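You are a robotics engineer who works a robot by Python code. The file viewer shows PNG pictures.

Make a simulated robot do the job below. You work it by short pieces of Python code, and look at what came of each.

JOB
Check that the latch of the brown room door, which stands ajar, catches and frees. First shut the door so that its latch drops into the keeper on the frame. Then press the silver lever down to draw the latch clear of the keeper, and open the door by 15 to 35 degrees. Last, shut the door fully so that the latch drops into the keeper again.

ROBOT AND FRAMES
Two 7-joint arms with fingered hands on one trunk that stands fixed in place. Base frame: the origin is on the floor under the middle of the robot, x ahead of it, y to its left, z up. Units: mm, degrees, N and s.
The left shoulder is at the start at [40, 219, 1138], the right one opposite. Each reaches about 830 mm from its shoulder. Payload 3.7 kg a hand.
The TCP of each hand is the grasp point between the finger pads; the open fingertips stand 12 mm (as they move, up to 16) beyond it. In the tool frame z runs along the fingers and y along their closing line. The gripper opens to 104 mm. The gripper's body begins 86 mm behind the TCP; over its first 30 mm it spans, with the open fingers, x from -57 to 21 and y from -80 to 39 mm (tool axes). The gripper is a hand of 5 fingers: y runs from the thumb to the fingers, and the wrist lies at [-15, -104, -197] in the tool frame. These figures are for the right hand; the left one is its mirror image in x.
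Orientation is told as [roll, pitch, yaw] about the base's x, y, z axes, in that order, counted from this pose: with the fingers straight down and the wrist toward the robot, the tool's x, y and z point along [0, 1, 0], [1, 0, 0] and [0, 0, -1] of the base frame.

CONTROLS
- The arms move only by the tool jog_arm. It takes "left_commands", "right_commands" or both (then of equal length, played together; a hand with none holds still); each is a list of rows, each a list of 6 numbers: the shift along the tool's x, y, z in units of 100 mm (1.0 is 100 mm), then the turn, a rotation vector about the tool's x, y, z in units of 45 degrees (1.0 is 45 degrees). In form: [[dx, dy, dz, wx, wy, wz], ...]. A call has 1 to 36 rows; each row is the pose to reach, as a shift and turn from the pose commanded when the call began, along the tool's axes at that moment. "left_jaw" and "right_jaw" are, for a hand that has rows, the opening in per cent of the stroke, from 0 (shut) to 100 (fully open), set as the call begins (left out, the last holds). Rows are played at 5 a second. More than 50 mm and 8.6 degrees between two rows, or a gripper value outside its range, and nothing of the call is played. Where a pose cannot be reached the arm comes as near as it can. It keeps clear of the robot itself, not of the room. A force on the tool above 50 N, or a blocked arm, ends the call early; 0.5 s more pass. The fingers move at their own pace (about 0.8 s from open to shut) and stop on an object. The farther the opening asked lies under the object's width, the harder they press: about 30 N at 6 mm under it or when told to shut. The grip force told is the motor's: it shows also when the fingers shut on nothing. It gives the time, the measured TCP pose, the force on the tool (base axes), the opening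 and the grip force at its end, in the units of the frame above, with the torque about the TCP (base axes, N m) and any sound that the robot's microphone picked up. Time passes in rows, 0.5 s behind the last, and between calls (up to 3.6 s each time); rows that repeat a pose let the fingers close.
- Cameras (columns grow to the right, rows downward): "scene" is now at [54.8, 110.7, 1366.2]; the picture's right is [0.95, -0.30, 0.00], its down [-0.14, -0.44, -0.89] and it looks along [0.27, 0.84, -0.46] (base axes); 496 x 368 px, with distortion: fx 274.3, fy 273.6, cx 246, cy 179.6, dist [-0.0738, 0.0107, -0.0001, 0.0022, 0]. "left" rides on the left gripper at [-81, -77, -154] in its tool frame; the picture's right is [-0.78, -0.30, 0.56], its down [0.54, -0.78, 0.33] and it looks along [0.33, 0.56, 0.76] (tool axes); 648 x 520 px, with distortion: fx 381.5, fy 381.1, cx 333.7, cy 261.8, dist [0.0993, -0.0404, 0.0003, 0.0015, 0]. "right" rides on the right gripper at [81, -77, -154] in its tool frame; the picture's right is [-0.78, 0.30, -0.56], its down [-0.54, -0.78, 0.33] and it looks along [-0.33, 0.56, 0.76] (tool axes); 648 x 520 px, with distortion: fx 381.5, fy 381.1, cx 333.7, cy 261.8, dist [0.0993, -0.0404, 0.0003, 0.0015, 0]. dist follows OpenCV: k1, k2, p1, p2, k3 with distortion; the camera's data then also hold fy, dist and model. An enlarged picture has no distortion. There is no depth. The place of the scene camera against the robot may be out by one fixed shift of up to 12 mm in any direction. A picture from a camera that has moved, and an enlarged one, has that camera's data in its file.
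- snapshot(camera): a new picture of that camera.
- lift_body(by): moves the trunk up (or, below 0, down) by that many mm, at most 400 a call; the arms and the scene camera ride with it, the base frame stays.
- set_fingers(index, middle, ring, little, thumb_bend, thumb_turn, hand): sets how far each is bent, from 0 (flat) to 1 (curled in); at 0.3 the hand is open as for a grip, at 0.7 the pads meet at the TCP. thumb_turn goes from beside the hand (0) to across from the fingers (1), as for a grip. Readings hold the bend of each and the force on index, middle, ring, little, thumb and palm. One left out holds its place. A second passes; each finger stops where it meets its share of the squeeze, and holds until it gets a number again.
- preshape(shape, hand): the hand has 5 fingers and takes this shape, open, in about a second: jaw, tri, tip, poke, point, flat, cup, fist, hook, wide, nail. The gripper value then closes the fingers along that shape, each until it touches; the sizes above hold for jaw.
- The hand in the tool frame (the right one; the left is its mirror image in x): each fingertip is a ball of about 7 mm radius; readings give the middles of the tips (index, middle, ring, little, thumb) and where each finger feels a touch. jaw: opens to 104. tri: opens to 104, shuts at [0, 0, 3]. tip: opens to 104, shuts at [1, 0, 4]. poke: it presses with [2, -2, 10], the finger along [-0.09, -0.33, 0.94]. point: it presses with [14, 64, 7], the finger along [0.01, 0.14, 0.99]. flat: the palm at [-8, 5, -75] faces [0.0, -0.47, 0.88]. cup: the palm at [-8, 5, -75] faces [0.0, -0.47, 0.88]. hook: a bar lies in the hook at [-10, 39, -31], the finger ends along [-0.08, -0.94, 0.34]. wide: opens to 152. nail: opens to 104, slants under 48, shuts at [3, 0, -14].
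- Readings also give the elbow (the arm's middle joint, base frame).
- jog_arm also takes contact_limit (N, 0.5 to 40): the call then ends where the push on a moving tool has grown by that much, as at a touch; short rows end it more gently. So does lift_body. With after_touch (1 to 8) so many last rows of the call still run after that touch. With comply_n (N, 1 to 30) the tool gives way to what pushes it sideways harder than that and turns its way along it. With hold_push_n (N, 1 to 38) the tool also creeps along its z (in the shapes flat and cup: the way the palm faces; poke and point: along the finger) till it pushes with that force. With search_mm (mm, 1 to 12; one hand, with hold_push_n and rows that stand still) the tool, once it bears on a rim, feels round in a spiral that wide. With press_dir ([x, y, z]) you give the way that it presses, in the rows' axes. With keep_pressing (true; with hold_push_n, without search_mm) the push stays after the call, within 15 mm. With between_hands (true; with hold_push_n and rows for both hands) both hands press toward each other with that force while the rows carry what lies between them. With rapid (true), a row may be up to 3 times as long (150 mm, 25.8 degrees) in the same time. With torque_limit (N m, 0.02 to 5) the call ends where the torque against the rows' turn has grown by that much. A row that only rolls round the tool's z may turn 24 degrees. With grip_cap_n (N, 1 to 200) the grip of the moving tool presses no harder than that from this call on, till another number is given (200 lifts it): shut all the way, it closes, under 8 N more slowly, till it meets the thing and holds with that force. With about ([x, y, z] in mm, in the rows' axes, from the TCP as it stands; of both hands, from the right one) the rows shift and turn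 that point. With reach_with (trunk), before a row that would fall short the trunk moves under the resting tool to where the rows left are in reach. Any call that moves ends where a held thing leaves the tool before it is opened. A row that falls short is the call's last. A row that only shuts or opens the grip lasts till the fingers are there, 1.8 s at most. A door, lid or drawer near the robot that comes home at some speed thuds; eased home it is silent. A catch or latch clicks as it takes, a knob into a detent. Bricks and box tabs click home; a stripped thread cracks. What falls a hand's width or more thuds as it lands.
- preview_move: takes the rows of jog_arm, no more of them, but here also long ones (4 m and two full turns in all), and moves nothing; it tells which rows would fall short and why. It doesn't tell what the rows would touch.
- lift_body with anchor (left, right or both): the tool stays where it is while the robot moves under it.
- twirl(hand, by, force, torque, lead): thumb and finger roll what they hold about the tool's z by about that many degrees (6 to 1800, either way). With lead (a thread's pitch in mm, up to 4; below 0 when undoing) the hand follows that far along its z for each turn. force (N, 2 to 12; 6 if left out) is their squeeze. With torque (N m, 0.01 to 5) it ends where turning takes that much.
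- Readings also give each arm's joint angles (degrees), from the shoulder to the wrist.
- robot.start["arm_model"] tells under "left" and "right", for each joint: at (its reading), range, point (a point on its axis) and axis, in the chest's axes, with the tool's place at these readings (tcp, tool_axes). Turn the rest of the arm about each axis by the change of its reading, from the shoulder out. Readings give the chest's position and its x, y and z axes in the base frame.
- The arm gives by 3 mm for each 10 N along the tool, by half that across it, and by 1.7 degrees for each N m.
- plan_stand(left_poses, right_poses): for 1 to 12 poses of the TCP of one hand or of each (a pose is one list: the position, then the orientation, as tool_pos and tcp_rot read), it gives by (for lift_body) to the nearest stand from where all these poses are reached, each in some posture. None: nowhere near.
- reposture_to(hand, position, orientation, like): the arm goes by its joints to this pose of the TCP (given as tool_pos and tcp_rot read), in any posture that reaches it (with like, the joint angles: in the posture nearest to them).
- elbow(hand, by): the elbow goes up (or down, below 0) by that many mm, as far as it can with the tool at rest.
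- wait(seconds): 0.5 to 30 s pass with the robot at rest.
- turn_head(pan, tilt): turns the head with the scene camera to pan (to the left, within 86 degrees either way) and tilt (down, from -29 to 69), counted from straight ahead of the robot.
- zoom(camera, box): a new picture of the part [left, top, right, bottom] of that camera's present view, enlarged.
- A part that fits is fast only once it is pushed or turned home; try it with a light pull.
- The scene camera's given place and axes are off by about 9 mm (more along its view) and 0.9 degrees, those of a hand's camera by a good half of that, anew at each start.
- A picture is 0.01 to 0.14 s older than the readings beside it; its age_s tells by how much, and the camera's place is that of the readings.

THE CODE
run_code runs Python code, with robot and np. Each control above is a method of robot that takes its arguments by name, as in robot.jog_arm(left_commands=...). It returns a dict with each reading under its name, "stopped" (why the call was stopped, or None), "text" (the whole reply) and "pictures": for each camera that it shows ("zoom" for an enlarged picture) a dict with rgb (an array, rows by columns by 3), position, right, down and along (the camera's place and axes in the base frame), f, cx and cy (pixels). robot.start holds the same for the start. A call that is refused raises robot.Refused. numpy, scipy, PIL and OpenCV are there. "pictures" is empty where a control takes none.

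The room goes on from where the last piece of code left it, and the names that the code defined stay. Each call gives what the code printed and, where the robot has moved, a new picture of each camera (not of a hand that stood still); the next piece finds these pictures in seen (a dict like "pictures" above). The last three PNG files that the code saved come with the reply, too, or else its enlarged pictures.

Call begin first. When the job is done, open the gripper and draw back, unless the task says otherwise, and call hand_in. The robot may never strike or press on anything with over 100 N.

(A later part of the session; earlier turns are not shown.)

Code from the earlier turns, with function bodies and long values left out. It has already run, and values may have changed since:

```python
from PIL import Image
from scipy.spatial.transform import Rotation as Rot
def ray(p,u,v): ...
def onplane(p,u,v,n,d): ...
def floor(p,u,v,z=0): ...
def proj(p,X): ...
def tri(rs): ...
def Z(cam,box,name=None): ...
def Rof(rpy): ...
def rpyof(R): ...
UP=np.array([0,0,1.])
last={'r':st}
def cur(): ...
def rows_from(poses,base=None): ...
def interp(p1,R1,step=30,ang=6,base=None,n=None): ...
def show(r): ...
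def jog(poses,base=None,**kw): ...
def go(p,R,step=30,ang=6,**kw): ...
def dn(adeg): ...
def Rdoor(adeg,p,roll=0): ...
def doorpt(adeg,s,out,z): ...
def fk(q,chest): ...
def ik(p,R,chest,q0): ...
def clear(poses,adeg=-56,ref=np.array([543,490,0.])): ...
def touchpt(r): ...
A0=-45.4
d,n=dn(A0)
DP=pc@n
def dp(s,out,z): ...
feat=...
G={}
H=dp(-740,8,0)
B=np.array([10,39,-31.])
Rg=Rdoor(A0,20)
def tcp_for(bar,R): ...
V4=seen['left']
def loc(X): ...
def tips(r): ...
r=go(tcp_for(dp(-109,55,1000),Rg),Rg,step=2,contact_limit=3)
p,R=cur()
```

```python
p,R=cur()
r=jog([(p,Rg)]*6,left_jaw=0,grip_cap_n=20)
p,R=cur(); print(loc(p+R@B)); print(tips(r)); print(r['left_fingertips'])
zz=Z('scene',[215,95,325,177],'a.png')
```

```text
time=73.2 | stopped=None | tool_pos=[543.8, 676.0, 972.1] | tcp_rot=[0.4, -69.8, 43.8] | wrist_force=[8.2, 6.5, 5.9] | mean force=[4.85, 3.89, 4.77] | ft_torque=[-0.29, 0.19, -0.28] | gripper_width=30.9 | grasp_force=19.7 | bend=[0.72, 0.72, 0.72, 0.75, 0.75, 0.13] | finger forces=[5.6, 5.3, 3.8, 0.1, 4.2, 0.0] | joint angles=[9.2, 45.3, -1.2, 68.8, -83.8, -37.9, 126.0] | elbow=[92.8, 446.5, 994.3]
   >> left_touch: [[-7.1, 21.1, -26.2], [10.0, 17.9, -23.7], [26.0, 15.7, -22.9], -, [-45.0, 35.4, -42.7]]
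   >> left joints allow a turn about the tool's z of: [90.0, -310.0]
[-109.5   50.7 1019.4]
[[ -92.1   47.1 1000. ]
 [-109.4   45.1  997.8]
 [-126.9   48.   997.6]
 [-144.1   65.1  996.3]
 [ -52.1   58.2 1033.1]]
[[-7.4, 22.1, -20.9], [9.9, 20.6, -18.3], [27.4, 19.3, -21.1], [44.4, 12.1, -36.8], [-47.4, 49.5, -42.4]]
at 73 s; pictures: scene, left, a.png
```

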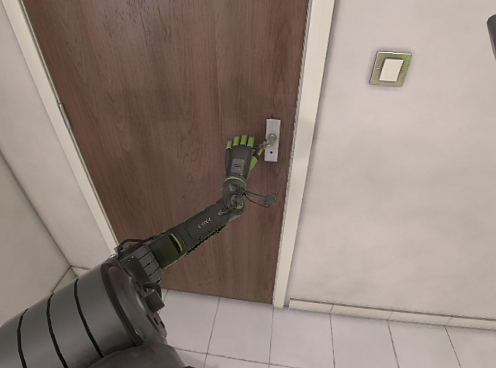

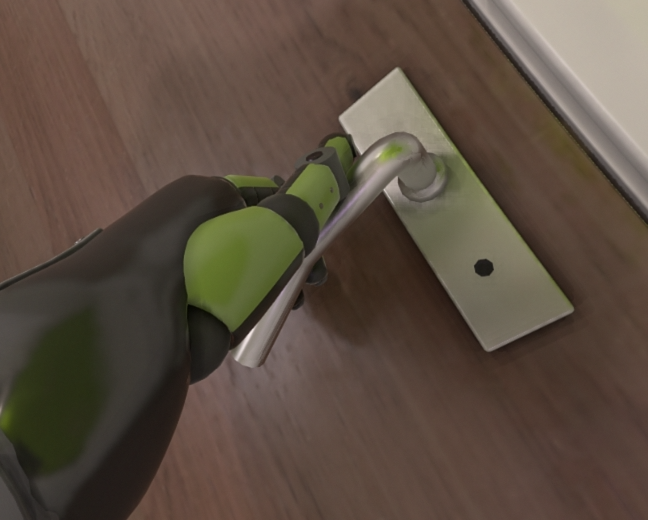

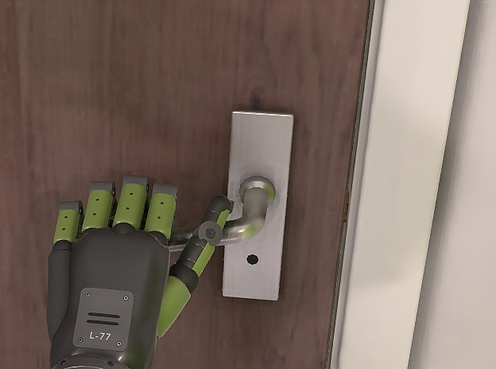

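```python
r=go(tcp_for(dp(-109,53,1022),Rg),Rg,step=1,left_jaw=100)
r=go(tcp_for(dp(-109,55,1055),Rg),Rg,step=5)
r=robot.set_fingers(thumb_bend=0.0,thumb_turn=0.0,hand='left'); last['r']=r; show(r)
print(tips(r)); print(r['left_fingertips'])
zz=Z('scene',[215,95,325,177],'a.png')
```

```text
time=75.4 | stopped=None | tool_pos=[540.3, 670.6, 973.3] | tcp_rot=[1.5, -70.1, 43.6] | wrist_force=[-1.2, -0.3, 1.5] | ft_torque=[-0.03, -0.02, -0.02] | gripper_width=39.9 | grasp_force=0.0 | bend=[0.58, 0.52, 0.57, 0.67, 0.76, 0.13] | finger forces=[0.8, 0.0, 0.3, 1.1, 1.3, 0.0] | joint angles=[8.5, 44.6, -0.7, 69.9, -83.3, -38.8, 124.1] | elbow=[93.2, 441.3, 991.8]
   >> left_touch: [[-7.0, 32.5, -22.1], -, -, [43.3, 19.7, -24.2], [-51.0, 41.1, -36.4]]
   >> left joints allow a turn about the tool's z of: [90.0, -310.0]
time=77.2 | stopped=None | tool_pos=[541.2, 673.9, 1006.6] | tcp_rot=[0.1, -70.1, 44.9] | wrist_force=[0.6, 0.4, -0.2] | ft_torque=[0.02, 0.0, -0.03] | gripper_width=39.8 | grasp_force=0.0 | bend=[0.6, 0.52, 0.58, 0.68, 0.76, 0.13] | finger forces=[0.0, 0.0, 0.0, 0.0, 0.1, 0.0] | joint angles=[7.8, 46.0, 2.9, 75.1, -75.9, -36.5, 115.8] | elbow=[88.9, 446.8, 995.9]
   >> left joints allow a turn about the tool's z of: [80.0, -310.0]
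   >> heard: thud
time=78.5 | stopped=None | tool_pos=[541.2, 674.0, 1006.3] | tcp_rot=[0.2, -69.9, 44.8] | wrist_force=[-0.2, 0.0, 0.4] | mean force=[-0.07, -0.08, 0.23] | ft_torque=[0.01, 0.01, 0.01] | gripper_width=99.0 | grasp_force=0.1 | bend=[0.6, 0.52, 0.58, 0.68, 0.33, 0.04] | finger forces=[0.1, 0.0, 0.0, 0.0, 0.0, 0.1] | joint angles=[7.8, 46.0, 2.9, 75.1, -76.0, -36.5, 115.9] | elbow=[88.9, 446.8, 995.9]
[[ -91.5   42.6 1042.8]
 [-109.7   34.5 1045. ]
 [-129.    42.8 1040.6]
 [-146.8   60.2 1036.6]
 [   4.1  102.7 1027. ]]
[[-8.3, 32.8, -16.6], [9.8, 37.7, -9.6], [29.2, 30.7, -15.8], [47.1, 21.0, -30.6], [-103.5, -2.8, -68.2]]
at 78 s; pictures: scene, left, a.png
```

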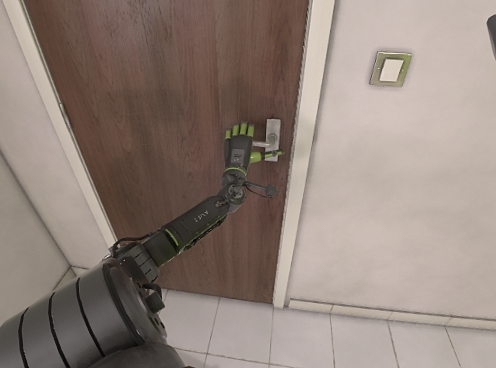

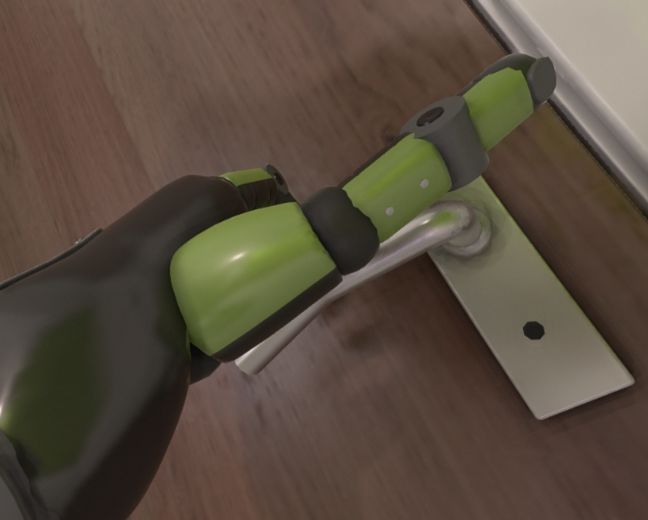

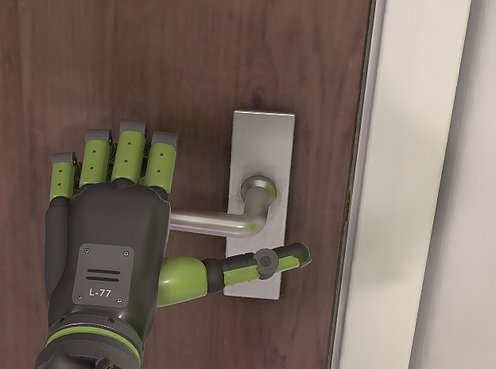

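```python
r=robot.set_fingers(little=0.3,hand='left'); last['r']=r; print(r['left_fingertips'])
r=go(tcp_for(dp(-100,56,1050),Rg),Rg,step=5)
r=go(tcp_for(dp(-100,56,998),Rg),Rg,step=2,contact_limit=3.5)
p,R=cur(); print(loc(p+R@B)); print(tips(r))
zz=Z('scene',[215,95,325,177],'a.png')
```

```text
[[-8.3, 32.8, -16.6], [9.8, 37.7, -9.6], [29.2, 30.7, -15.8], [44.1, 16.4, -22.4], [-108.2, -42.9, -87.7]]
time=80.9 | stopped=None | tool_pos=[545.8, 664.0, 1003.9] | tcp_rot=[-1.2, -70.1, 45.6] | wrist_force=[0.0, 0.1, 0.5] | ft_torque=[0.0, 0.03, -0.01] | gripper_width=129.2 | grasp_force=0.0 | bend=[0.6, 0.52, 0.58, 0.58, 0.09, 0.01] | finger forces=[0.0, 0.1, 0.1, 0.0, 0.1, 0.0] | joint angles=[8.6, 45.0, 2.1, 75.1, -76.6, -36.8, 116.1] | elbow=[91.8, 443.3, 993.8]
   >> left joints allow a turn about the tool's z of: [80.0, -310.0]
time=85.8 | stopped=stopped in row 22 (left hand): the force on the tool changed by as much as was asked; the commanded pose now lies on the row's line, as far along as the tool got | tool_pos=[547.8, 667.4, 965.2] | tcp_rot=[0.1, -69.6, 44.3] | wrist_force=[1.4, 0.9, 2.0] | ft_torque=[-0.11, 0.07, -0.01] | gripper_width=130.9 | grasp_force=1.3 | bend=[0.58, 0.52, 0.58, 0.3, 0.06, 0.0] | finger forces=[2.3, 0.1, 0.3, 0.0, 0.0, 0.0] | joint angles=[10.1, 43.7, -1.9, 68.1, -84.9, -38.7, 125.7] | elbow=[99.4, 438.6, 985.0]
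   >> left_touch: [[-10.0, 47.8, -34.1], -, -, -, -]
   >> left joints allow a turn about the tool's z of: [90.0, -310.0]
   >> stopped in row 22 (left hand): the force on the tool changed by as much as was asked; the commanded pose now lies on the row's line, as far along as the tool got
[-100.6   53.7 1012.6]
[[ -82.5   41.1 1002.7]
 [-100.3   34.1 1003.9]
 [-119.8   42.3  999.5]
 [-137.3   37.  1023.7]
 [  17.4  135.8  954.6]]
at 86 s; pictures: scene, left, a.png
```

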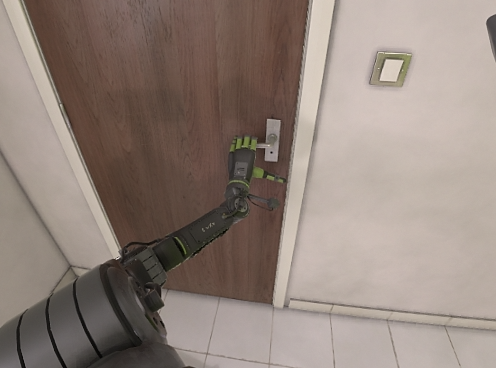

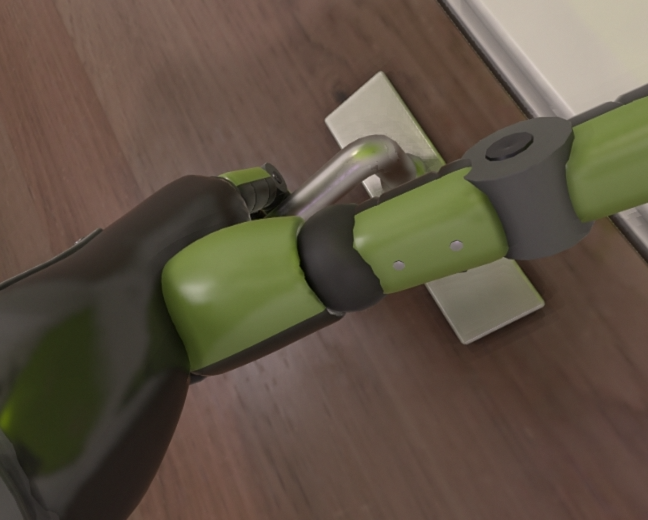

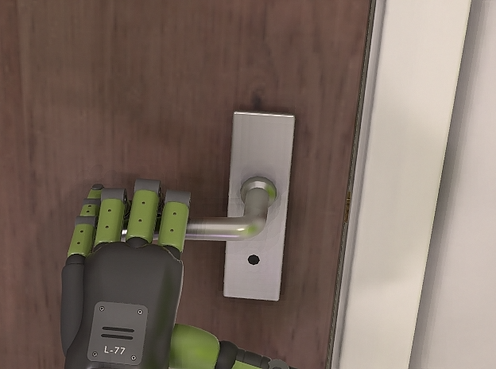

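```python
PIV=dp(-24.5,60,1015)
Pg=tcp_for(dp(-100,55,1012),Rg)
def pose(lev,door,dout=0,dz=0):
    Rl=Rot.from_rotvec(n*np.radians(lev)).as_matrix()
    p=PIV+Rl@(Pg+n*dout+UP*dz-PIV); R=Rl@Rg
    Rd=Rot.from_rotvec(-UP*np.radians(door)).as_matrix()
    return H+Rd@(p-H), Rd@R
path=[pose(l,0) for l in range(5,46,5)]+[pose(45,a) for a in range(2,27,2)]+[pose(l,26) for l in range(40,-1,-5)]
print(robot.preview_move(left_commands=rows_from(path))['text'])
path=[pose(l,0) for l in range(5,46,5)]+[pose(45,a) for a in range(2,7,2)]+[pose(l,6) for l in range(40,-1,-5)]+[pose(0,a) for a in range(8,27,2)]
print(robot.preview_move(left_commands=rows_from(path))['text'])
r=jog([pose(l,0) for l in np.arange(1.5,28,1.5)],contact_limit=20)
zz=Z('scene',[215,95,325,177],'a.png')
```

```text
left hand would fall short: row 21, 22, 23, 24, 25 (row 21: joint 7 at its end (1 is at the shoulder); short by 24.0 mm and 2.0 degrees; another posture of the arm reaches the last pose; with reach_with the robot looks for a place from which the rows are in reach)
left fingertips at the last pose, as now bent (base frame): [[289.0, 514.0, 1000.0], [290.0, 533.0, 1000.0], [277.0, 549.0, 997.0], [276.0, 567.0, 1022.0], [233.0, 389.0, 950.0]]
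every row is in reach
left fingertips at the last pose, as now bent (base frame): [[289.0, 514.0, 1000.0], [290.0, 533.0, 1000.0], [277.0, 549.0, 997.0], [276.0, 567.0, 1022.0], [233.0, 389.0, 950.0]]
time=90.0 | stopped=None | tool_pos=[567.6, 643.7, 940.5] | tcp_rot=[-56.4, -57.4, 96.2] | wrist_force=[-0.8, 1.5, 3.3] | ft_torque=[-0.08, 0.07, -0.03] | gripper_width=131.0 | grasp_force=2.4 | bend=[0.58, 0.52, 0.58, 0.27, 0.05, 0.0] | finger forces=[3.0, 0.1, 0.1, 0.9, 0.1, 0.0] | joint angles=[17.3, 35.8, -3.6, 59.9, -87.6, -45.2, 148.8] | elbow=[138.3, 405.8, 969.5]
   >> left_touch: [[-10.0, 50.5, -38.6], -, -, [45.7, 39.8, -37.1], -]
   >> left joints allow a turn about the tool's z of: [130.0, -280.0]
at 90 s; pictures: scene, left, a.png
```

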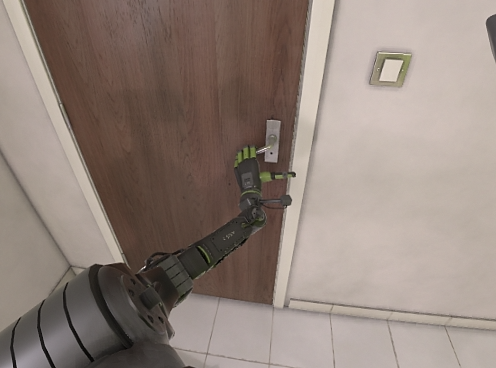

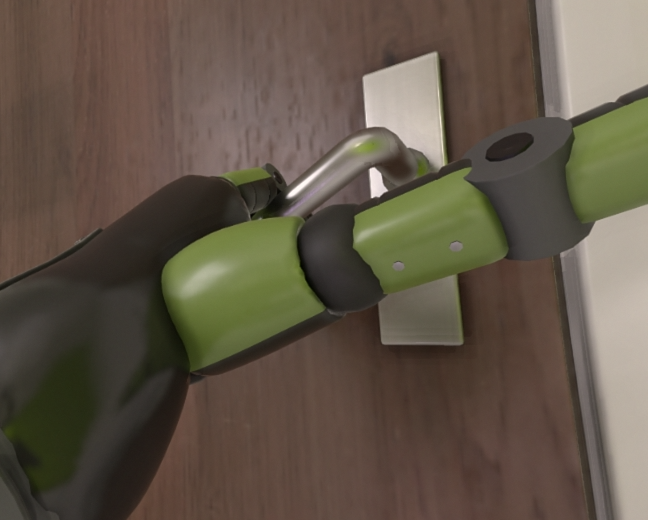

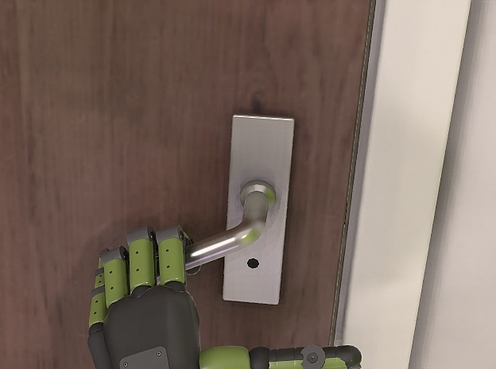

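```python
r=jog([pose(l,0) for l in np.arange(28,52,1.0)],contact_limit=8)
def levang():
    p,R=cur(); x=R[:,0]; return np.degrees(np.arcsin(-x[2]))
print(levang())
zz=Z('scene',[215,95,325,177],'a.png')
```

```text
time=93.4 | stopped=stopped in row 14 (left hand): the force on the tool changed by as much as was asked; the commanded pose now lies on the row's line, as far along as the tool got | tool_pos=[577.6, 637.4, 939.7] | tcp_rot=[-67.1, -47.2, 104.7] | wrist_force=[-3.9, 4.0, 4.2] | ft_torque=[0.04, 0.26, -0.07] | gripper_width=130.4 | grasp_force=3.5 | bend=[0.59, 0.52, 0.57, 0.28, 0.04, 0.0] | finger forces=[0.7, 0.1, 0.3, 5.7, 0.0, 0.0] | joint angles=[20.2, 33.0, -2.8, 57.9, -85.8, -45.9, 156.2] | elbow=[150.5, 391.8, 968.2]
   >> left_touch: [[-10.3, 47.7, -37.9], -, -, [48.7, 40.6, -37.4], -]
   >> left joints allow a turn about the tool's z of: [140.0, -260.0]
   >> stopped in row 14 (left hand): the force on the tool changed by as much as was asked; the commanded pose now lies on the row's line, as far along as the tool got
38.74764477768868
at 93 s; pictures: scene, left, a.png
```

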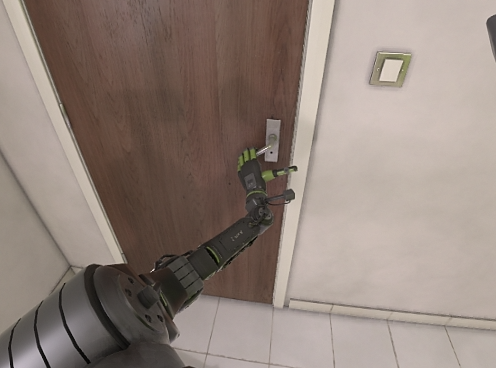

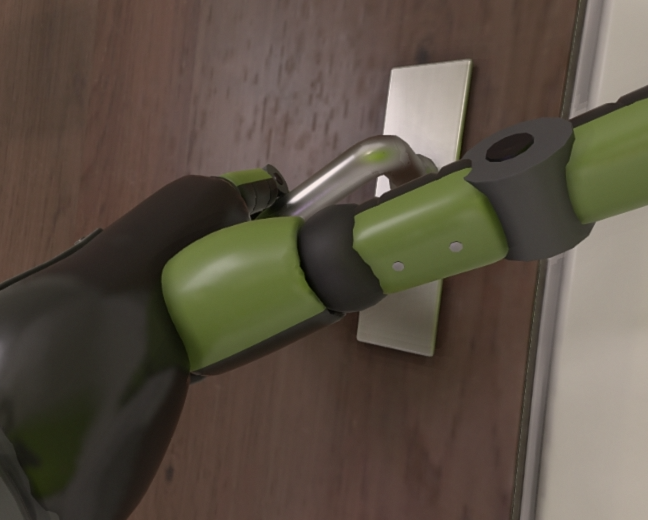

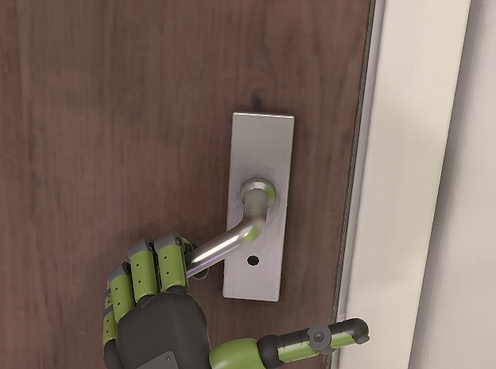

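```python
r=jog([pose(39,a) for a in np.arange(0.25,6.01,0.25)],contact_limit=10)
zz=Z('scene',[205,100,315,182],'a.png')
```

```text
time=98.8 | stopped=None | tool_pos=[523.3, 589.5, 937.5] | tcp_rot=[-67.4, -47.1, 98.7] | wrist_force=[-4.3, 7.9, 8.6] | ft_torque=[0.01, 0.36, -0.18] | gripper_width=131.5 | grasp_force=6.4 | bend=[0.58, 0.52, 0.56, 0.27, 0.03, 0.0] | finger forces=[4.5, 0.0, 2.3, 5.4, 0.0, 0.1] | joint angles=[2.0, 34.0, 1.8, 79.8, -80.8, -46.0, 151.9] | elbow=[65.4, 396.9, 949.4]
   >> left_touch: [[-9.5, 49.7, -39.4], -, [30.0, 47.0, -34.7], [49.6, 44.1, -38.6], -]
   >> left joints allow a turn about the tool's z of: [140.0, -270.0]
at 99 s; pictures: scene, left, a.png
```

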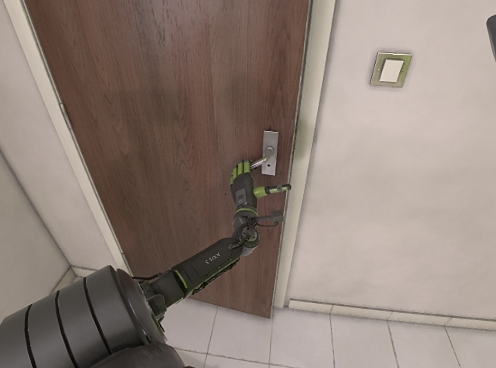

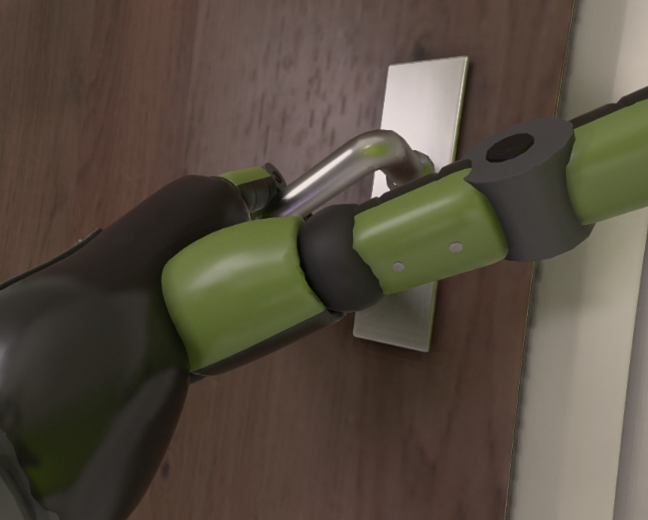

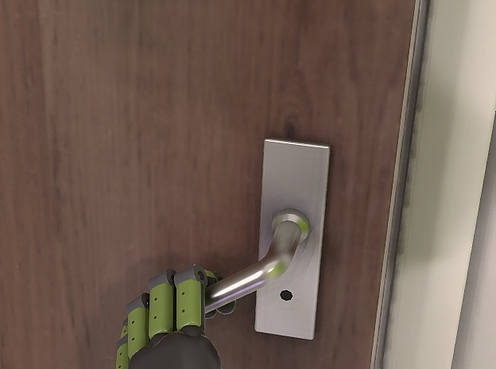

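```python
r=jog([pose(l,6) for l in np.arange(37,14,-2)])
path=[pose(15,a) for a in np.arange(6.5,24.01,0.5)]
pr=robot.preview_move(left_commands=rows_from(path))['text']; print(pr)
if 'fall short' not in pr:
    r=jog(path,contact_limit=12)
```

```text
time=101.6 | stopped=None | tool_pos=[505.5, 609.7, 946.4] | tcp_rot=[-40.1, -64.4, 75.4] | wrist_force=[-2.2, 2.2, 2.7] | ft_torque=[-0.18, -0.05, -0.08] | gripper_width=131.8 | grasp_force=1.8 | bend=[0.58, 0.52, 0.58, 0.34, 0.03, 0.0] | finger forces=[4.7, 0.0, 0.0, 0.1, 0.0, 0.0] | joint angles=[-4.0, 41.0, 2.3, 82.4, -82.7, -43.6, 138.3] | elbow=[44.9, 428.8, 971.6]
   >> left_touch: [[-11.4, 48.5, -47.8], -, -, -, -]
   >> left joints allow a turn about the tool's z of: [120.0, -290.0]
every row is in reach
left fingertips at the last pose, as now bent (base frame): [[315.0, 515.0, 988.0], [315.0, 534.0, 983.0], [302.0, 548.0, 975.0], [297.0, 574.0, 992.0], [265.0, 380.0, 964.0]]
time=110.4 | stopped=None | tool_pos=[317.4, 515.3, 949.7] | tcp_rot=[-36.6, -65.2, 54.8] | wrist_force=[-0.9, 1.1, 2.3] | ft_torque=[-0.04, 0.03, -0.05] | gripper_width=131.4 | grasp_force=1.4 | bend=[0.58, 0.52, 0.58, 0.34, 0.03, 0.0] | finger forces=[3.4, 0.1, 0.2, 0.1, 0.0, 0.1] | joint angles=[-57.5, 43.0, 18.5, 112.4, -100.6, -52.6, 163.6] | elbow=[-140.4, 441.0, 1072.6]
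   >> left_touch: [[-11.3, 47.9, -47.1], -, -, -, -]
   >> left joints allow a turn about the tool's z of: [70.0, -180.0]
at 110 s; pictures: scene, left
```

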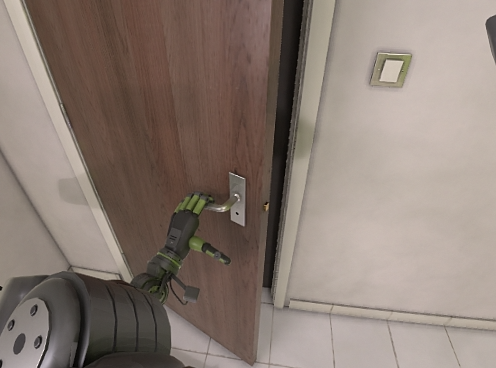

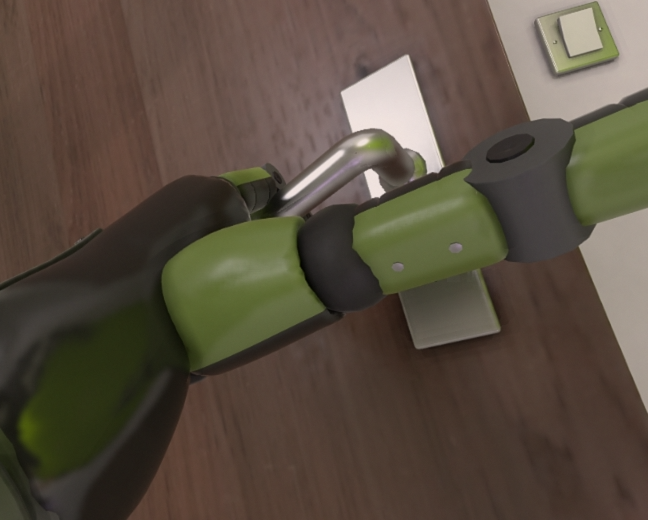

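```python
r=jog([pose(l,24) for l in np.arange(13.5,-0.1,-1.5)]+[pose(0,24,0,z) for z in range(2,13,2)])
r=robot.wait(seconds=2); last['r']=r; show(r)
robot.turn_head(pan=52,tilt=48)
SO=robot.snapshot(camera='scene')['pictures']['scene']; Image.fromarray(SO['rgb']).resize((992,736),Image.LANCZOS).save('a.png')
zz=Z('scene',[195,110,305,192],'b.png')
```

```text
time=114.7 | stopped=None | tool_pos=[313.3, 531.3, 975.8] | tcp_rot=[-0.3, -69.9, 21.1] | wrist_force=[1.0, 0.1, 0.2] | ft_torque=[0.04, 0.03, 0.0] | gripper_width=131.1 | grasp_force=0.0 | bend=[0.59, 0.52, 0.58, 0.34, 0.02, 0.0] | finger forces=[0.1, 0.0, 0.0, 0.1, 0.1, 0.0] | joint angles=[-62.4, 42.7, 27.1, 114.0, -105.0, -47.6, 156.7] | elbow=[-151.8, 439.2, 1090.0]
   >> left joints allow a turn about the tool's z of: [40.0, -190.0]
   >> heard: thud
time=116.7 | stopped=None | tool_pos=[313.4, 531.2, 975.8] | tcp_rot=[-0.4, -69.9, 21.1] | wrist_force=[0.2, 0.2, -0.5] | mean force=[0.01, -0.01, -0.07] | ft_torque=[0.0, 0.01, 0.0] | gripper_width=131.2 | grasp_force=0.1 | bend=[0.59, 0.52, 0.58, 0.34, 0.02, 0.0] | finger forces=[0.1, 0.0, 0.0, 0.1, 0.0, 0.0] | joint angles=[-62.4, 42.7, 27.1, 114.0, -105.0, -47.6, 156.7] | elbow=[-151.8, 439.2, 1090.0]
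at 118 s; pictures: scene, left, a.png, b.png
```

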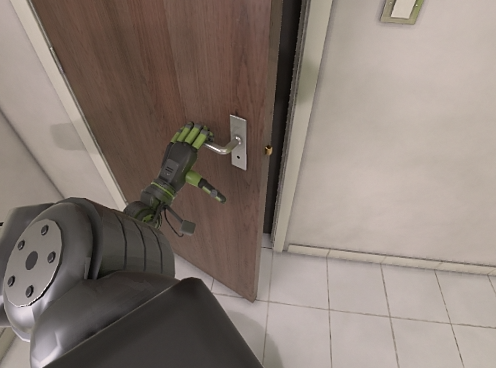

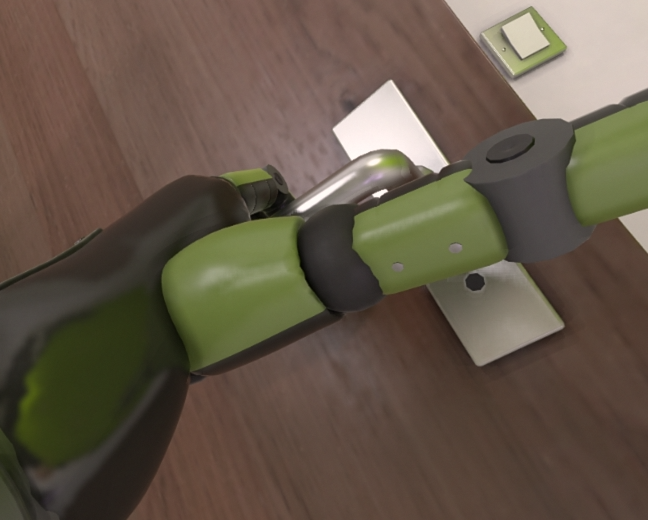

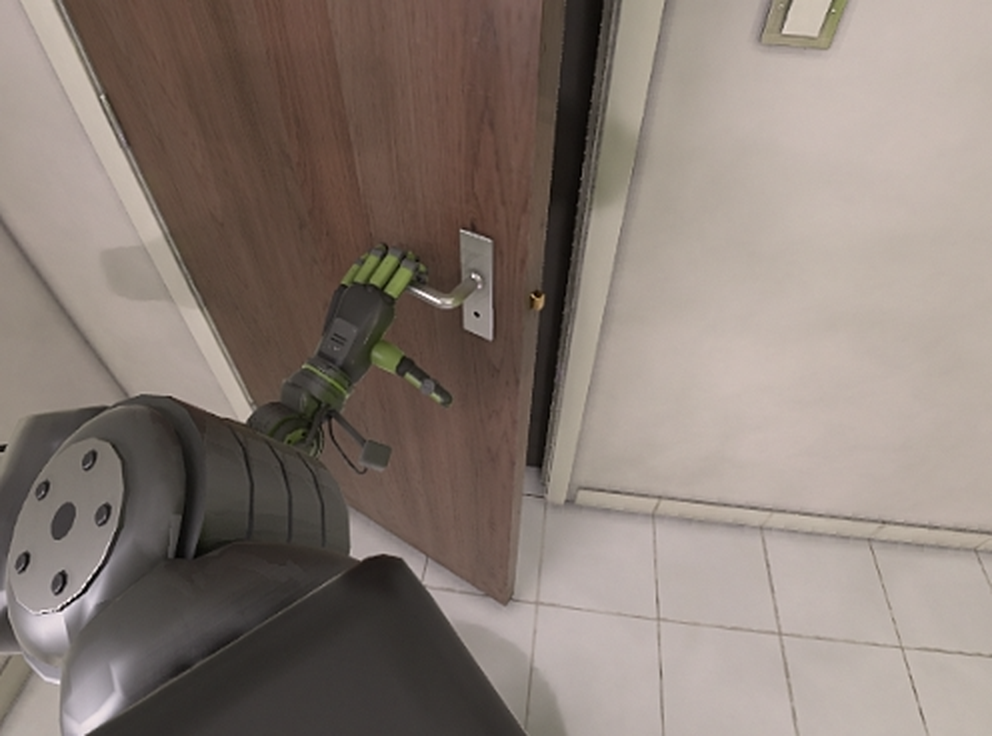

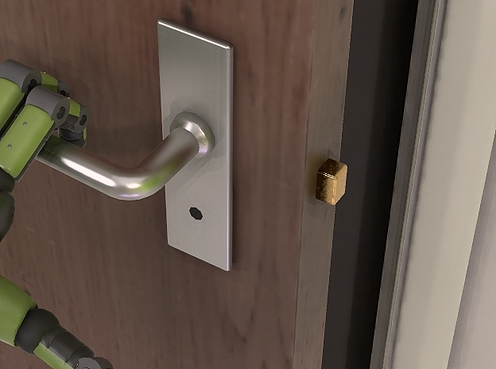

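```python
a=floor(SO,506/2,605/2,8); b=floor(SO,352/2,505/2,8); v=a-b; da=np.degrees(np.arctan2(v[1],v[0]))
a2=floor(SO,577/2,503/2); b2=floor(SO,990/2,549/2); v=b2-a2; wa=np.degrees(np.arctan2(v[1],v[0]))
print('door',da,'wall',wa,'open',wa-da)
r=jog([pose(0,24,0,z) for z in range(10,-1,-2)]+[pose(l,24) for l in np.arange(1.5,15.1,1.5)],contact_limit=12)
path=[pose(15,a) for a in np.arange(23.5,5.99,-0.5)]
pr=robot.preview_move(left_commands=rows_from(path))['text']; print(pr)
if 'fall short' not in pr and r['stopped'] is None:
    r=jog(path,contact_limit=12)
robot.turn_head(pan=52,tilt=38)
zz=Z('scene',[205,100,315,182],'a.png')
```

```text
door -70.34323752498426 wall -46.15607042335674 open 24.187167101627523
time=121.3 | stopped=None | tool_pos=[319.3, 516.8, 952.2] | tcp_rot=[-37.4, -65.8, 55.3] | wrist_force=[-0.7, -1.1, 3.3] | ft_torque=[0.0, 0.1, 0.01] | gripper_width=131.5 | grasp_force=1.3 | bend=[0.58, 0.52, 0.58, 0.33, 0.02, 0.0] | finger forces=[3.4, 0.0, 0.0, 0.5, 0.1, 0.0] | joint angles=[-56.1, 41.4, 19.5, 111.5, -102.9, -50.5, 165.3] | elbow=[-143.1, 431.2, 1063.0]
   >> left_touch: [[-11.7, 48.0, -48.2], -, -, [48.9, 41.9, -37.7], -]
   >> left joints allow a turn about the tool's z of: [70.0, -180.0]
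every row is in reach
left fingertips at the last pose, as now bent (base frame): [[499.0, 612.0, 985.0], [494.0, 631.0, 981.0], [477.0, 639.0, 972.0], [465.0, 663.0, 988.0], [493.0, 468.0, 963.0]]
time=130.0 | stopped=None | tool_pos=[504.9, 614.0, 948.0] | tcp_rot=[-38.5, -64.7, 74.4] | wrist_force=[-1.7, 0.5, 3.3] | ft_torque=[-0.1, 0.0, -0.06] | gripper_width=132.2 | grasp_force=2.6 | bend=[0.58, 0.52, 0.58, 0.34, 0.02, 0.0] | finger forces=[4.2, 0.0, 0.2, 0.0, 0.0, 0.1] | joint angles=[-3.9, 38.8, 5.8, 82.3, -85.0, -40.2, 137.4] | elbow=[44.7, 418.6, 963.5]
   >> left_touch: [[-10.8, 49.3, -47.6], -, -, -, -]
   >> left joints allow a turn about the tool's z of: [120.0, -290.0]
at 131 s; pictures: scene, left, a.png
```

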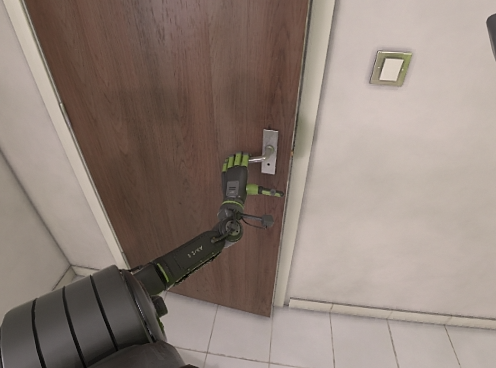

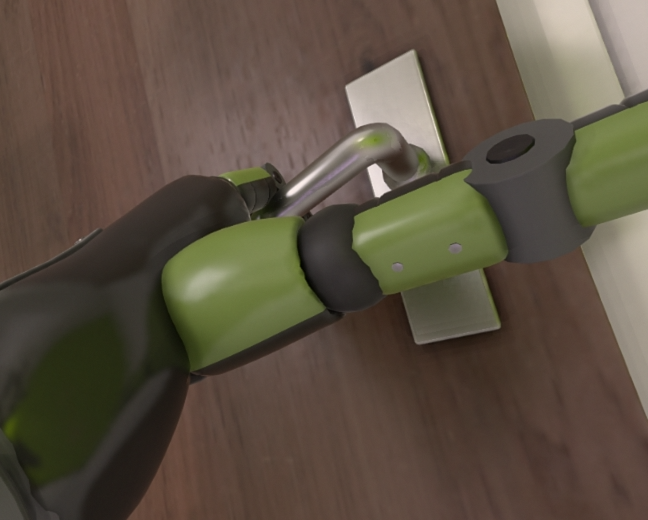

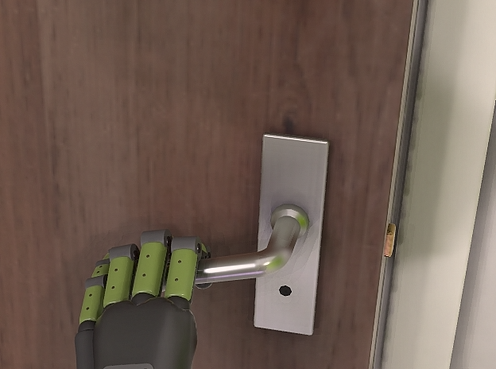

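```python
r=jog([pose(l,6) for l in np.arange(17,38.1,1.5)])
r=jog([pose(38,a) for a in np.arange(5.7,1.4,-0.3)],contact_limit=8)
if r['stopped'] is None:
    r=jog([pose(38,a) for a in np.arange(1.4,-1.01,-0.1)],contact_limit=5)
p,R=cur(); print(loc(p+R@B))
zz=Z('scene',[215,95,325,177],'a.png')
```

```text
time=134.6 | stopped=None | tool_pos=[521.6, 589.7, 936.9] | tcp_rot=[-66.1, -48.2, 98.1] | wrist_force=[-1.5, 3.3, 6.3] | ft_torque=[0.13, 0.3, -0.08] | gripper_width=131.3 | grasp_force=3.6 | bend=[0.58, 0.52, 0.57, 0.32, 0.01, 0.0] | finger forces=[3.1, 0.0, 1.7, 3.0, 0.0, 0.1] | joint angles=[1.7, 31.4, 5.2, 80.0, -83.6, -43.3, 150.1] | elbow=[70.3, 385.8, 944.0]
   >> left_touch: [[-11.4, 49.2, -47.7], -, [29.8, 46.3, -34.0], [48.8, 43.5, -37.2], -]
   >> left joints allow a turn about the tool's z of: [140.0, -270.0]
time=138.1 | stopped=None | tool_pos=[564.2, 622.5, 936.6] | tcp_rot=[-66.4, -47.9, 102.1] | wrist_force=[-2.9, 3.1, 7.9] | ft_torque=[0.07, 0.37, -0.15] | gripper_width=132.2 | grasp_force=5.0 | bend=[0.57, 0.52, 0.57, 0.31, 0.01, 0.0] | finger forces=[4.4, 0.0, 2.5, 4.1, 0.0, 0.1] | joint angles=[14.9, 31.3, 1.6, 64.2, -87.5, -43.6, 154.1] | elbow=[130.2, 381.6, 953.8]
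   >> left_touch: [[-10.7, 49.4, -47.5], -, [29.6, 47.2, -33.8], [48.7, 43.9, -38.2], -]
   >> left joints allow a turn about the tool's z of: [140.0, -260.0]
time=143.3 | stopped=stopped in row 23 (left hand): the force on the tool changed by as much as was asked; the commanded pose now lies on the row's line, as far along as the tool got | tool_pos=[582.7, 641.9, 937.4] | tcp_rot=[-66.5, -48.3, 105.5] | wrist_force=[-4.9, 0.8, 4.0] | ft_torque=[0.04, 0.01, -0.01] | gripper_width=131.2 | grasp_force=2.7 | bend=[0.59, 0.52, 0.58, 0.32, 0.01, 0.0] | finger forces=[2.8, 0.1, 0.8, 2.6, 0.0, 0.0] | joint angles=[22.5, 31.1, -0.9, 54.2, -90.5, -45.4, 157.1] | elbow=[162.3, 384.3, 967.4]
   >> left_touch: [[-9.9, 48.1, -48.9], -, [29.6, 45.0, -33.9], [49.0, 41.7, -37.8], -]
   >> left joints allow a turn about the tool's z of: [140.0, -260.0]
   >> heard: click
   >> stopped in row 23 (left hand): the force on the tool changed by as much as was asked; the commanded pose now lies on the row's line, as far along as the tool got
[-84.3  48.2 968.6]
at 143 s; pictures: scene, left, a.png
```

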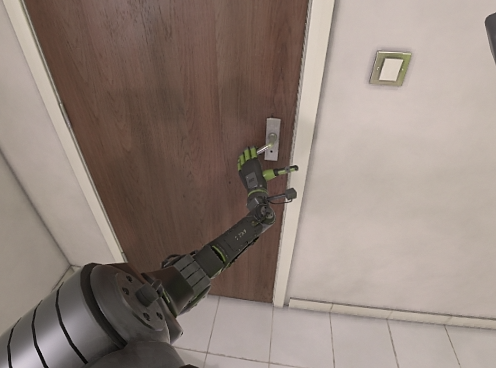

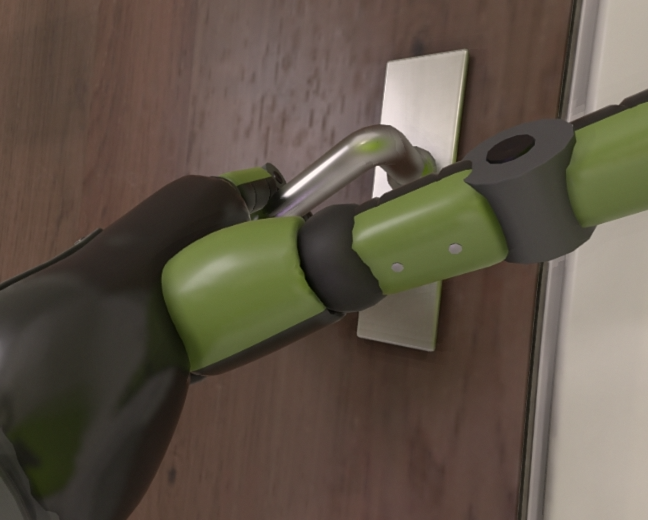

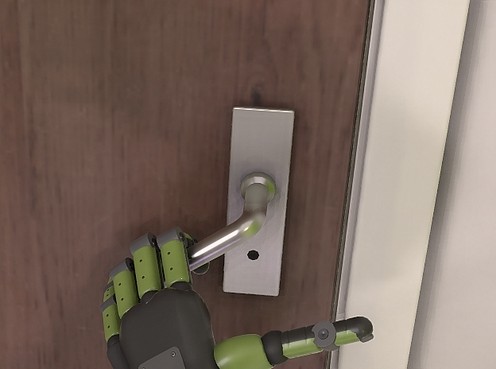

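```python
r=jog([pose(l,-0.65) for l in np.arange(37,7,-1.0)])
r=jog([pose(l,-0.65) for l in np.arange(7,-0.1,-0.5)]+[pose(0,-0.65,0,z) for z in np.arange(0.5,10.1,0.5)])
p,R=cur(); print(loc(p+R@B))
zz=Z('scene',[215,95,325,177],'a.png')
```

```text
time=149.8 | stopped=None | tool_pos=[559.3, 664.4, 955.2] | tcp_rot=[-23.6, -68.0, 66.8] | wrist_force=[-1.6, -0.5, 1.9] | ft_torque=[-0.07, -0.09, -0.03] | gripper_width=131.8 | grasp_force=2.2 | bend=[0.58, 0.52, 0.57, 0.35, 0.01, 0.0] | finger forces=[3.2, 0.0, 0.0, 0.1, 0.0, 0.1] | joint angles=[14.6, 39.2, -0.5, 62.6, -90.0, -38.6, 134.6] | elbow=[121.6, 421.4, 978.8]
   >> left_touch: [[-10.9, 46.2, -48.8], -, -, -, -]
   >> left joints allow a turn about the tool's z of: [100.0, -300.0]
time=157.3 | stopped=None | tool_pos=[552.3, 671.5, 972.6] | tcp_rot=[0.8, -69.7, 44.9] | wrist_force=[0.8, 0.7, 0.6] | ft_torque=[-0.01, 0.04, -0.01] | gripper_width=131.3 | grasp_force=0.2 | bend=[0.59, 0.52, 0.57, 0.35, 0.01, 0.0] | finger forces=[0.1, 0.1, 0.0, 0.6, 0.0, 0.1] | joint angles=[12.2, 41.4, 1.5, 66.9, -87.0, -36.0, 123.4] | elbow=[110.2, 431.0, 983.6]
   >> left_touch: [-, -, -, [49.3, 40.4, -38.9], -]
   >> left joints allow a turn about the tool's z of: [90.0, -310.0]
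[ -99.8   47.9 1020. ]
at 157 s; pictures: scene, left, a.png
```

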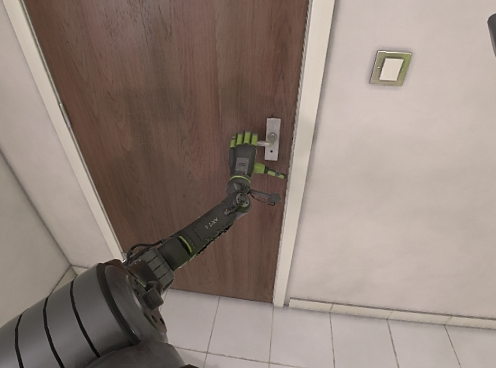

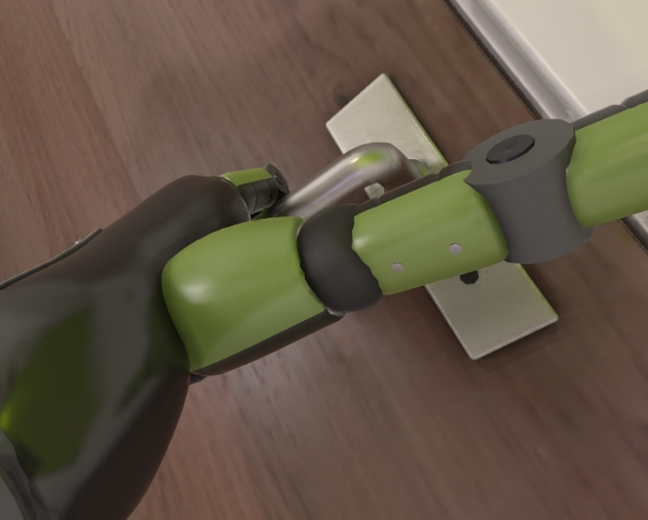

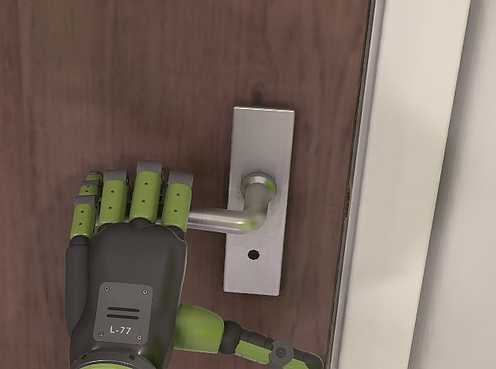

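```python
r=jog([pose(0,-0.65,0,z) for z in list(np.arange(11,22,1))+list(np.arange(25,61,5))])
p,R=cur()
r=go(p+n*120,Rg,step=15)
r=robot.preshape(shape='jaw',hand='left'); last['r']=r; show(r)
r=go(dp(-70,190,960),Rdoor(A0,35),step=20,left_jaw=100)
r=robot.wait(seconds=2); last['r']=r; show(r)
VF=robot.snapshot(camera='left')['pictures']['left']
print(proj(VF,[G['key'],G['TL'],G['TR'],G['BR'],G['BL'],G['tip']]))
Image.fromarray(VF['rgb']).save('a.png')
zz=Z('scene',[230,105,320,172],'b.png')
u,v=proj(VF,[dp(44,0,1015)])[0]
zz=Z('left',[int(u-60),int(v-48),int(u+60),int(v+48)],'c.png')
```

```text
time=162.2 | stopped=None | tool_pos=[552.0, 672.0, 1024.7] | tcp_rot=[0.1, -70.3, 45.1] | wrist_force=[-0.4, -0.3, -0.1] | ft_torque=[0.0, -0.05, -0.02] | gripper_width=131.4 | grasp_force=0.1 | bend=[0.59, 0.52, 0.57, 0.35, 0.01, 0.0] | finger forces=[0.0, 0.0, 0.1, 0.1, 0.0, 0.0] | joint angles=[11.4, 42.7, 6.6, 75.1, -76.1, -32.5, 109.9] | elbow=[102.8, 437.1, 989.6]
   >> left joints allow a turn about the tool's z of: [80.0, -320.0]
time=164.4 | stopped=None | tool_pos=[466.8, 586.9, 1025.3] | tcp_rot=[0.2, -70.0, 44.6] | wrist_force=[0.1, -0.7, -0.8] | ft_torque=[0.01, 0.0, 0.01] | gripper_width=131.4 | grasp_force=0.1 | bend=[0.59, 0.52, 0.57, 0.35, 0.01, 0.0] | finger forces=[0.0, 0.0, 0.1, 0.1, 0.1, 0.0] | joint angles=[-11.3, 36.6, 15.5, 105.0, -66.1, -41.1, 94.5] | elbow=[7.1, 413.4, 963.0]
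   >> left joints allow a turn about the tool's z of: [80.0, -320.0]
time=165.3 | stopped=None | tool_pos=[466.7, 586.5, 1025.6] | tcp_rot=[0.3, -70.2, 44.5] | wrist_force=[0.8, 0.3, 0.2] | ft_torque=[0.0, 0.0, -0.04] | gripper_width=102.7 | grasp_force=0.1 | bend=[0.32, 0.3, 0.33, 0.33, 0.29, 0.91] | finger forces=[0.1, 0.1, 0.0, 0.0, 0.0, 0.1] | joint angles=[-11.4, 36.6, 15.5, 105.2, -66.1, -41.2, 94.4] | elbow=[7.1, 414.7, 959.7]
time=166.7 | stopped=None | tool_pos=[454.8, 546.1, 960.6] | tcp_rot=[0.0, -54.7, 44.7] | wrist_force=[-0.5, 0.2, 0.4] | ft_torque=[0.02, -0.03, 0.02] | gripper_width=96.4 | grasp_force=0.0 | bend=[0.31, 0.3, 0.31, 0.34, 0.34, 0.97] | finger forces=[0.1, 0.0, 0.0, 0.0, 0.0, 0.1] | joint angles=[-14.8, 35.7, 11.3, 111.5, -46.7, -48.8, 79.5] | elbow=[-8.0, 408.2, 960.5]
   >> left joints allow a turn about the tool's z of: [70.0, -320.0]
time=168.9 | stopped=None | tool_pos=[455.0, 546.4, 960.9] | tcp_rot=[0.0, -54.7, 44.7] | wrist_force=[0.7, 0.0, 0.5] | mean force=[-0.05, -0.18, -0.14] | ft_torque=[0.0, 0.02, 0.02] | gripper_width=96.4 | grasp_force=0.0 | bend=[0.31, 0.3, 0.31, 0.34, 0.34, 0.97] | finger forces=[0.1, 0.0, 0.0, 0.1, 0.0, 0.0] | joint angles=[-14.8, 35.8, 11.3, 111.5, -46.7, -48.8, 79.5] | elbow=[-8.0, 408.2, 960.5]
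[[427.275 231.197]
 [338.689 140.884]
 [374.151 111.088]
 [469.411 250.186]
 [429.367 273.62 ]
 [278.912 263.749]]
at 171 s; pictures: scene, left, a.png, b.png, c.png
```

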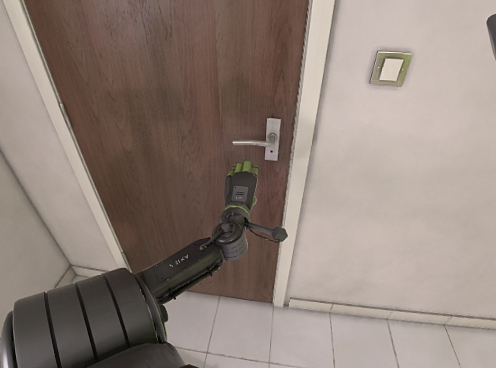

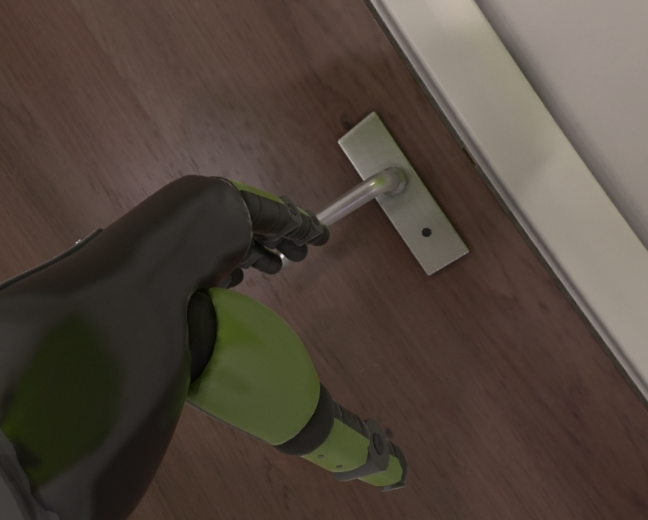

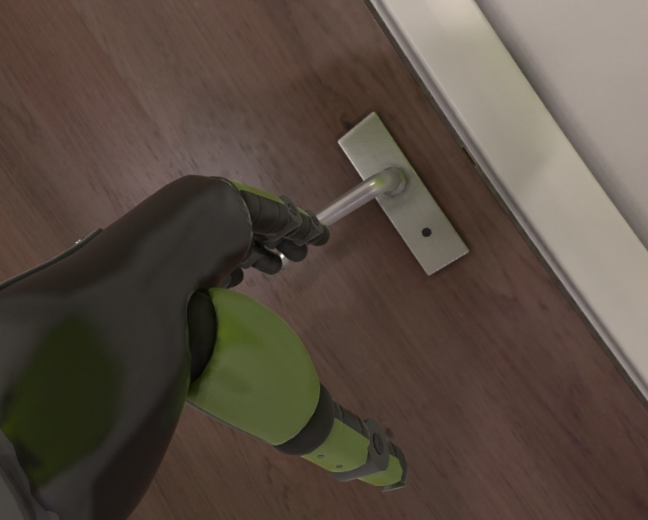

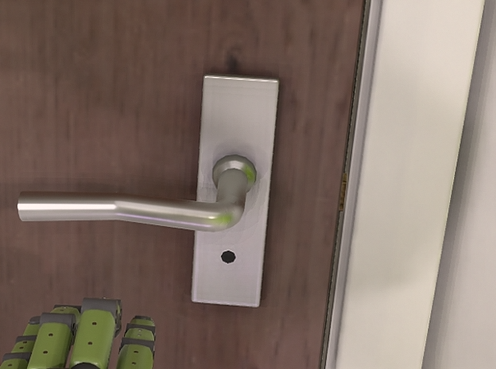

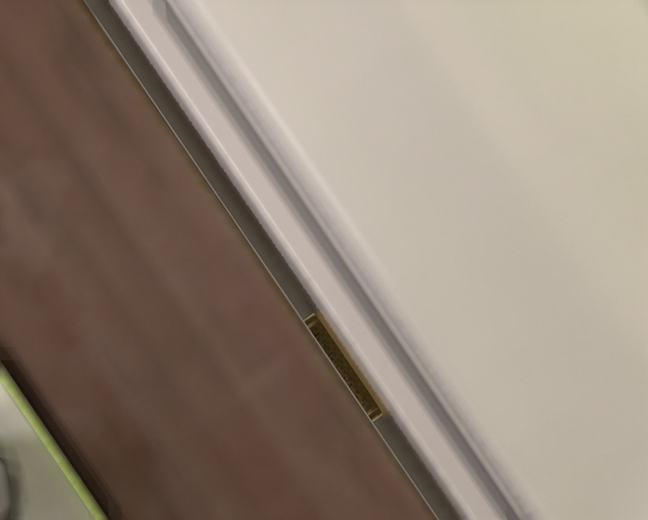

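Request:
hand_in()

```text
Handed in.
```

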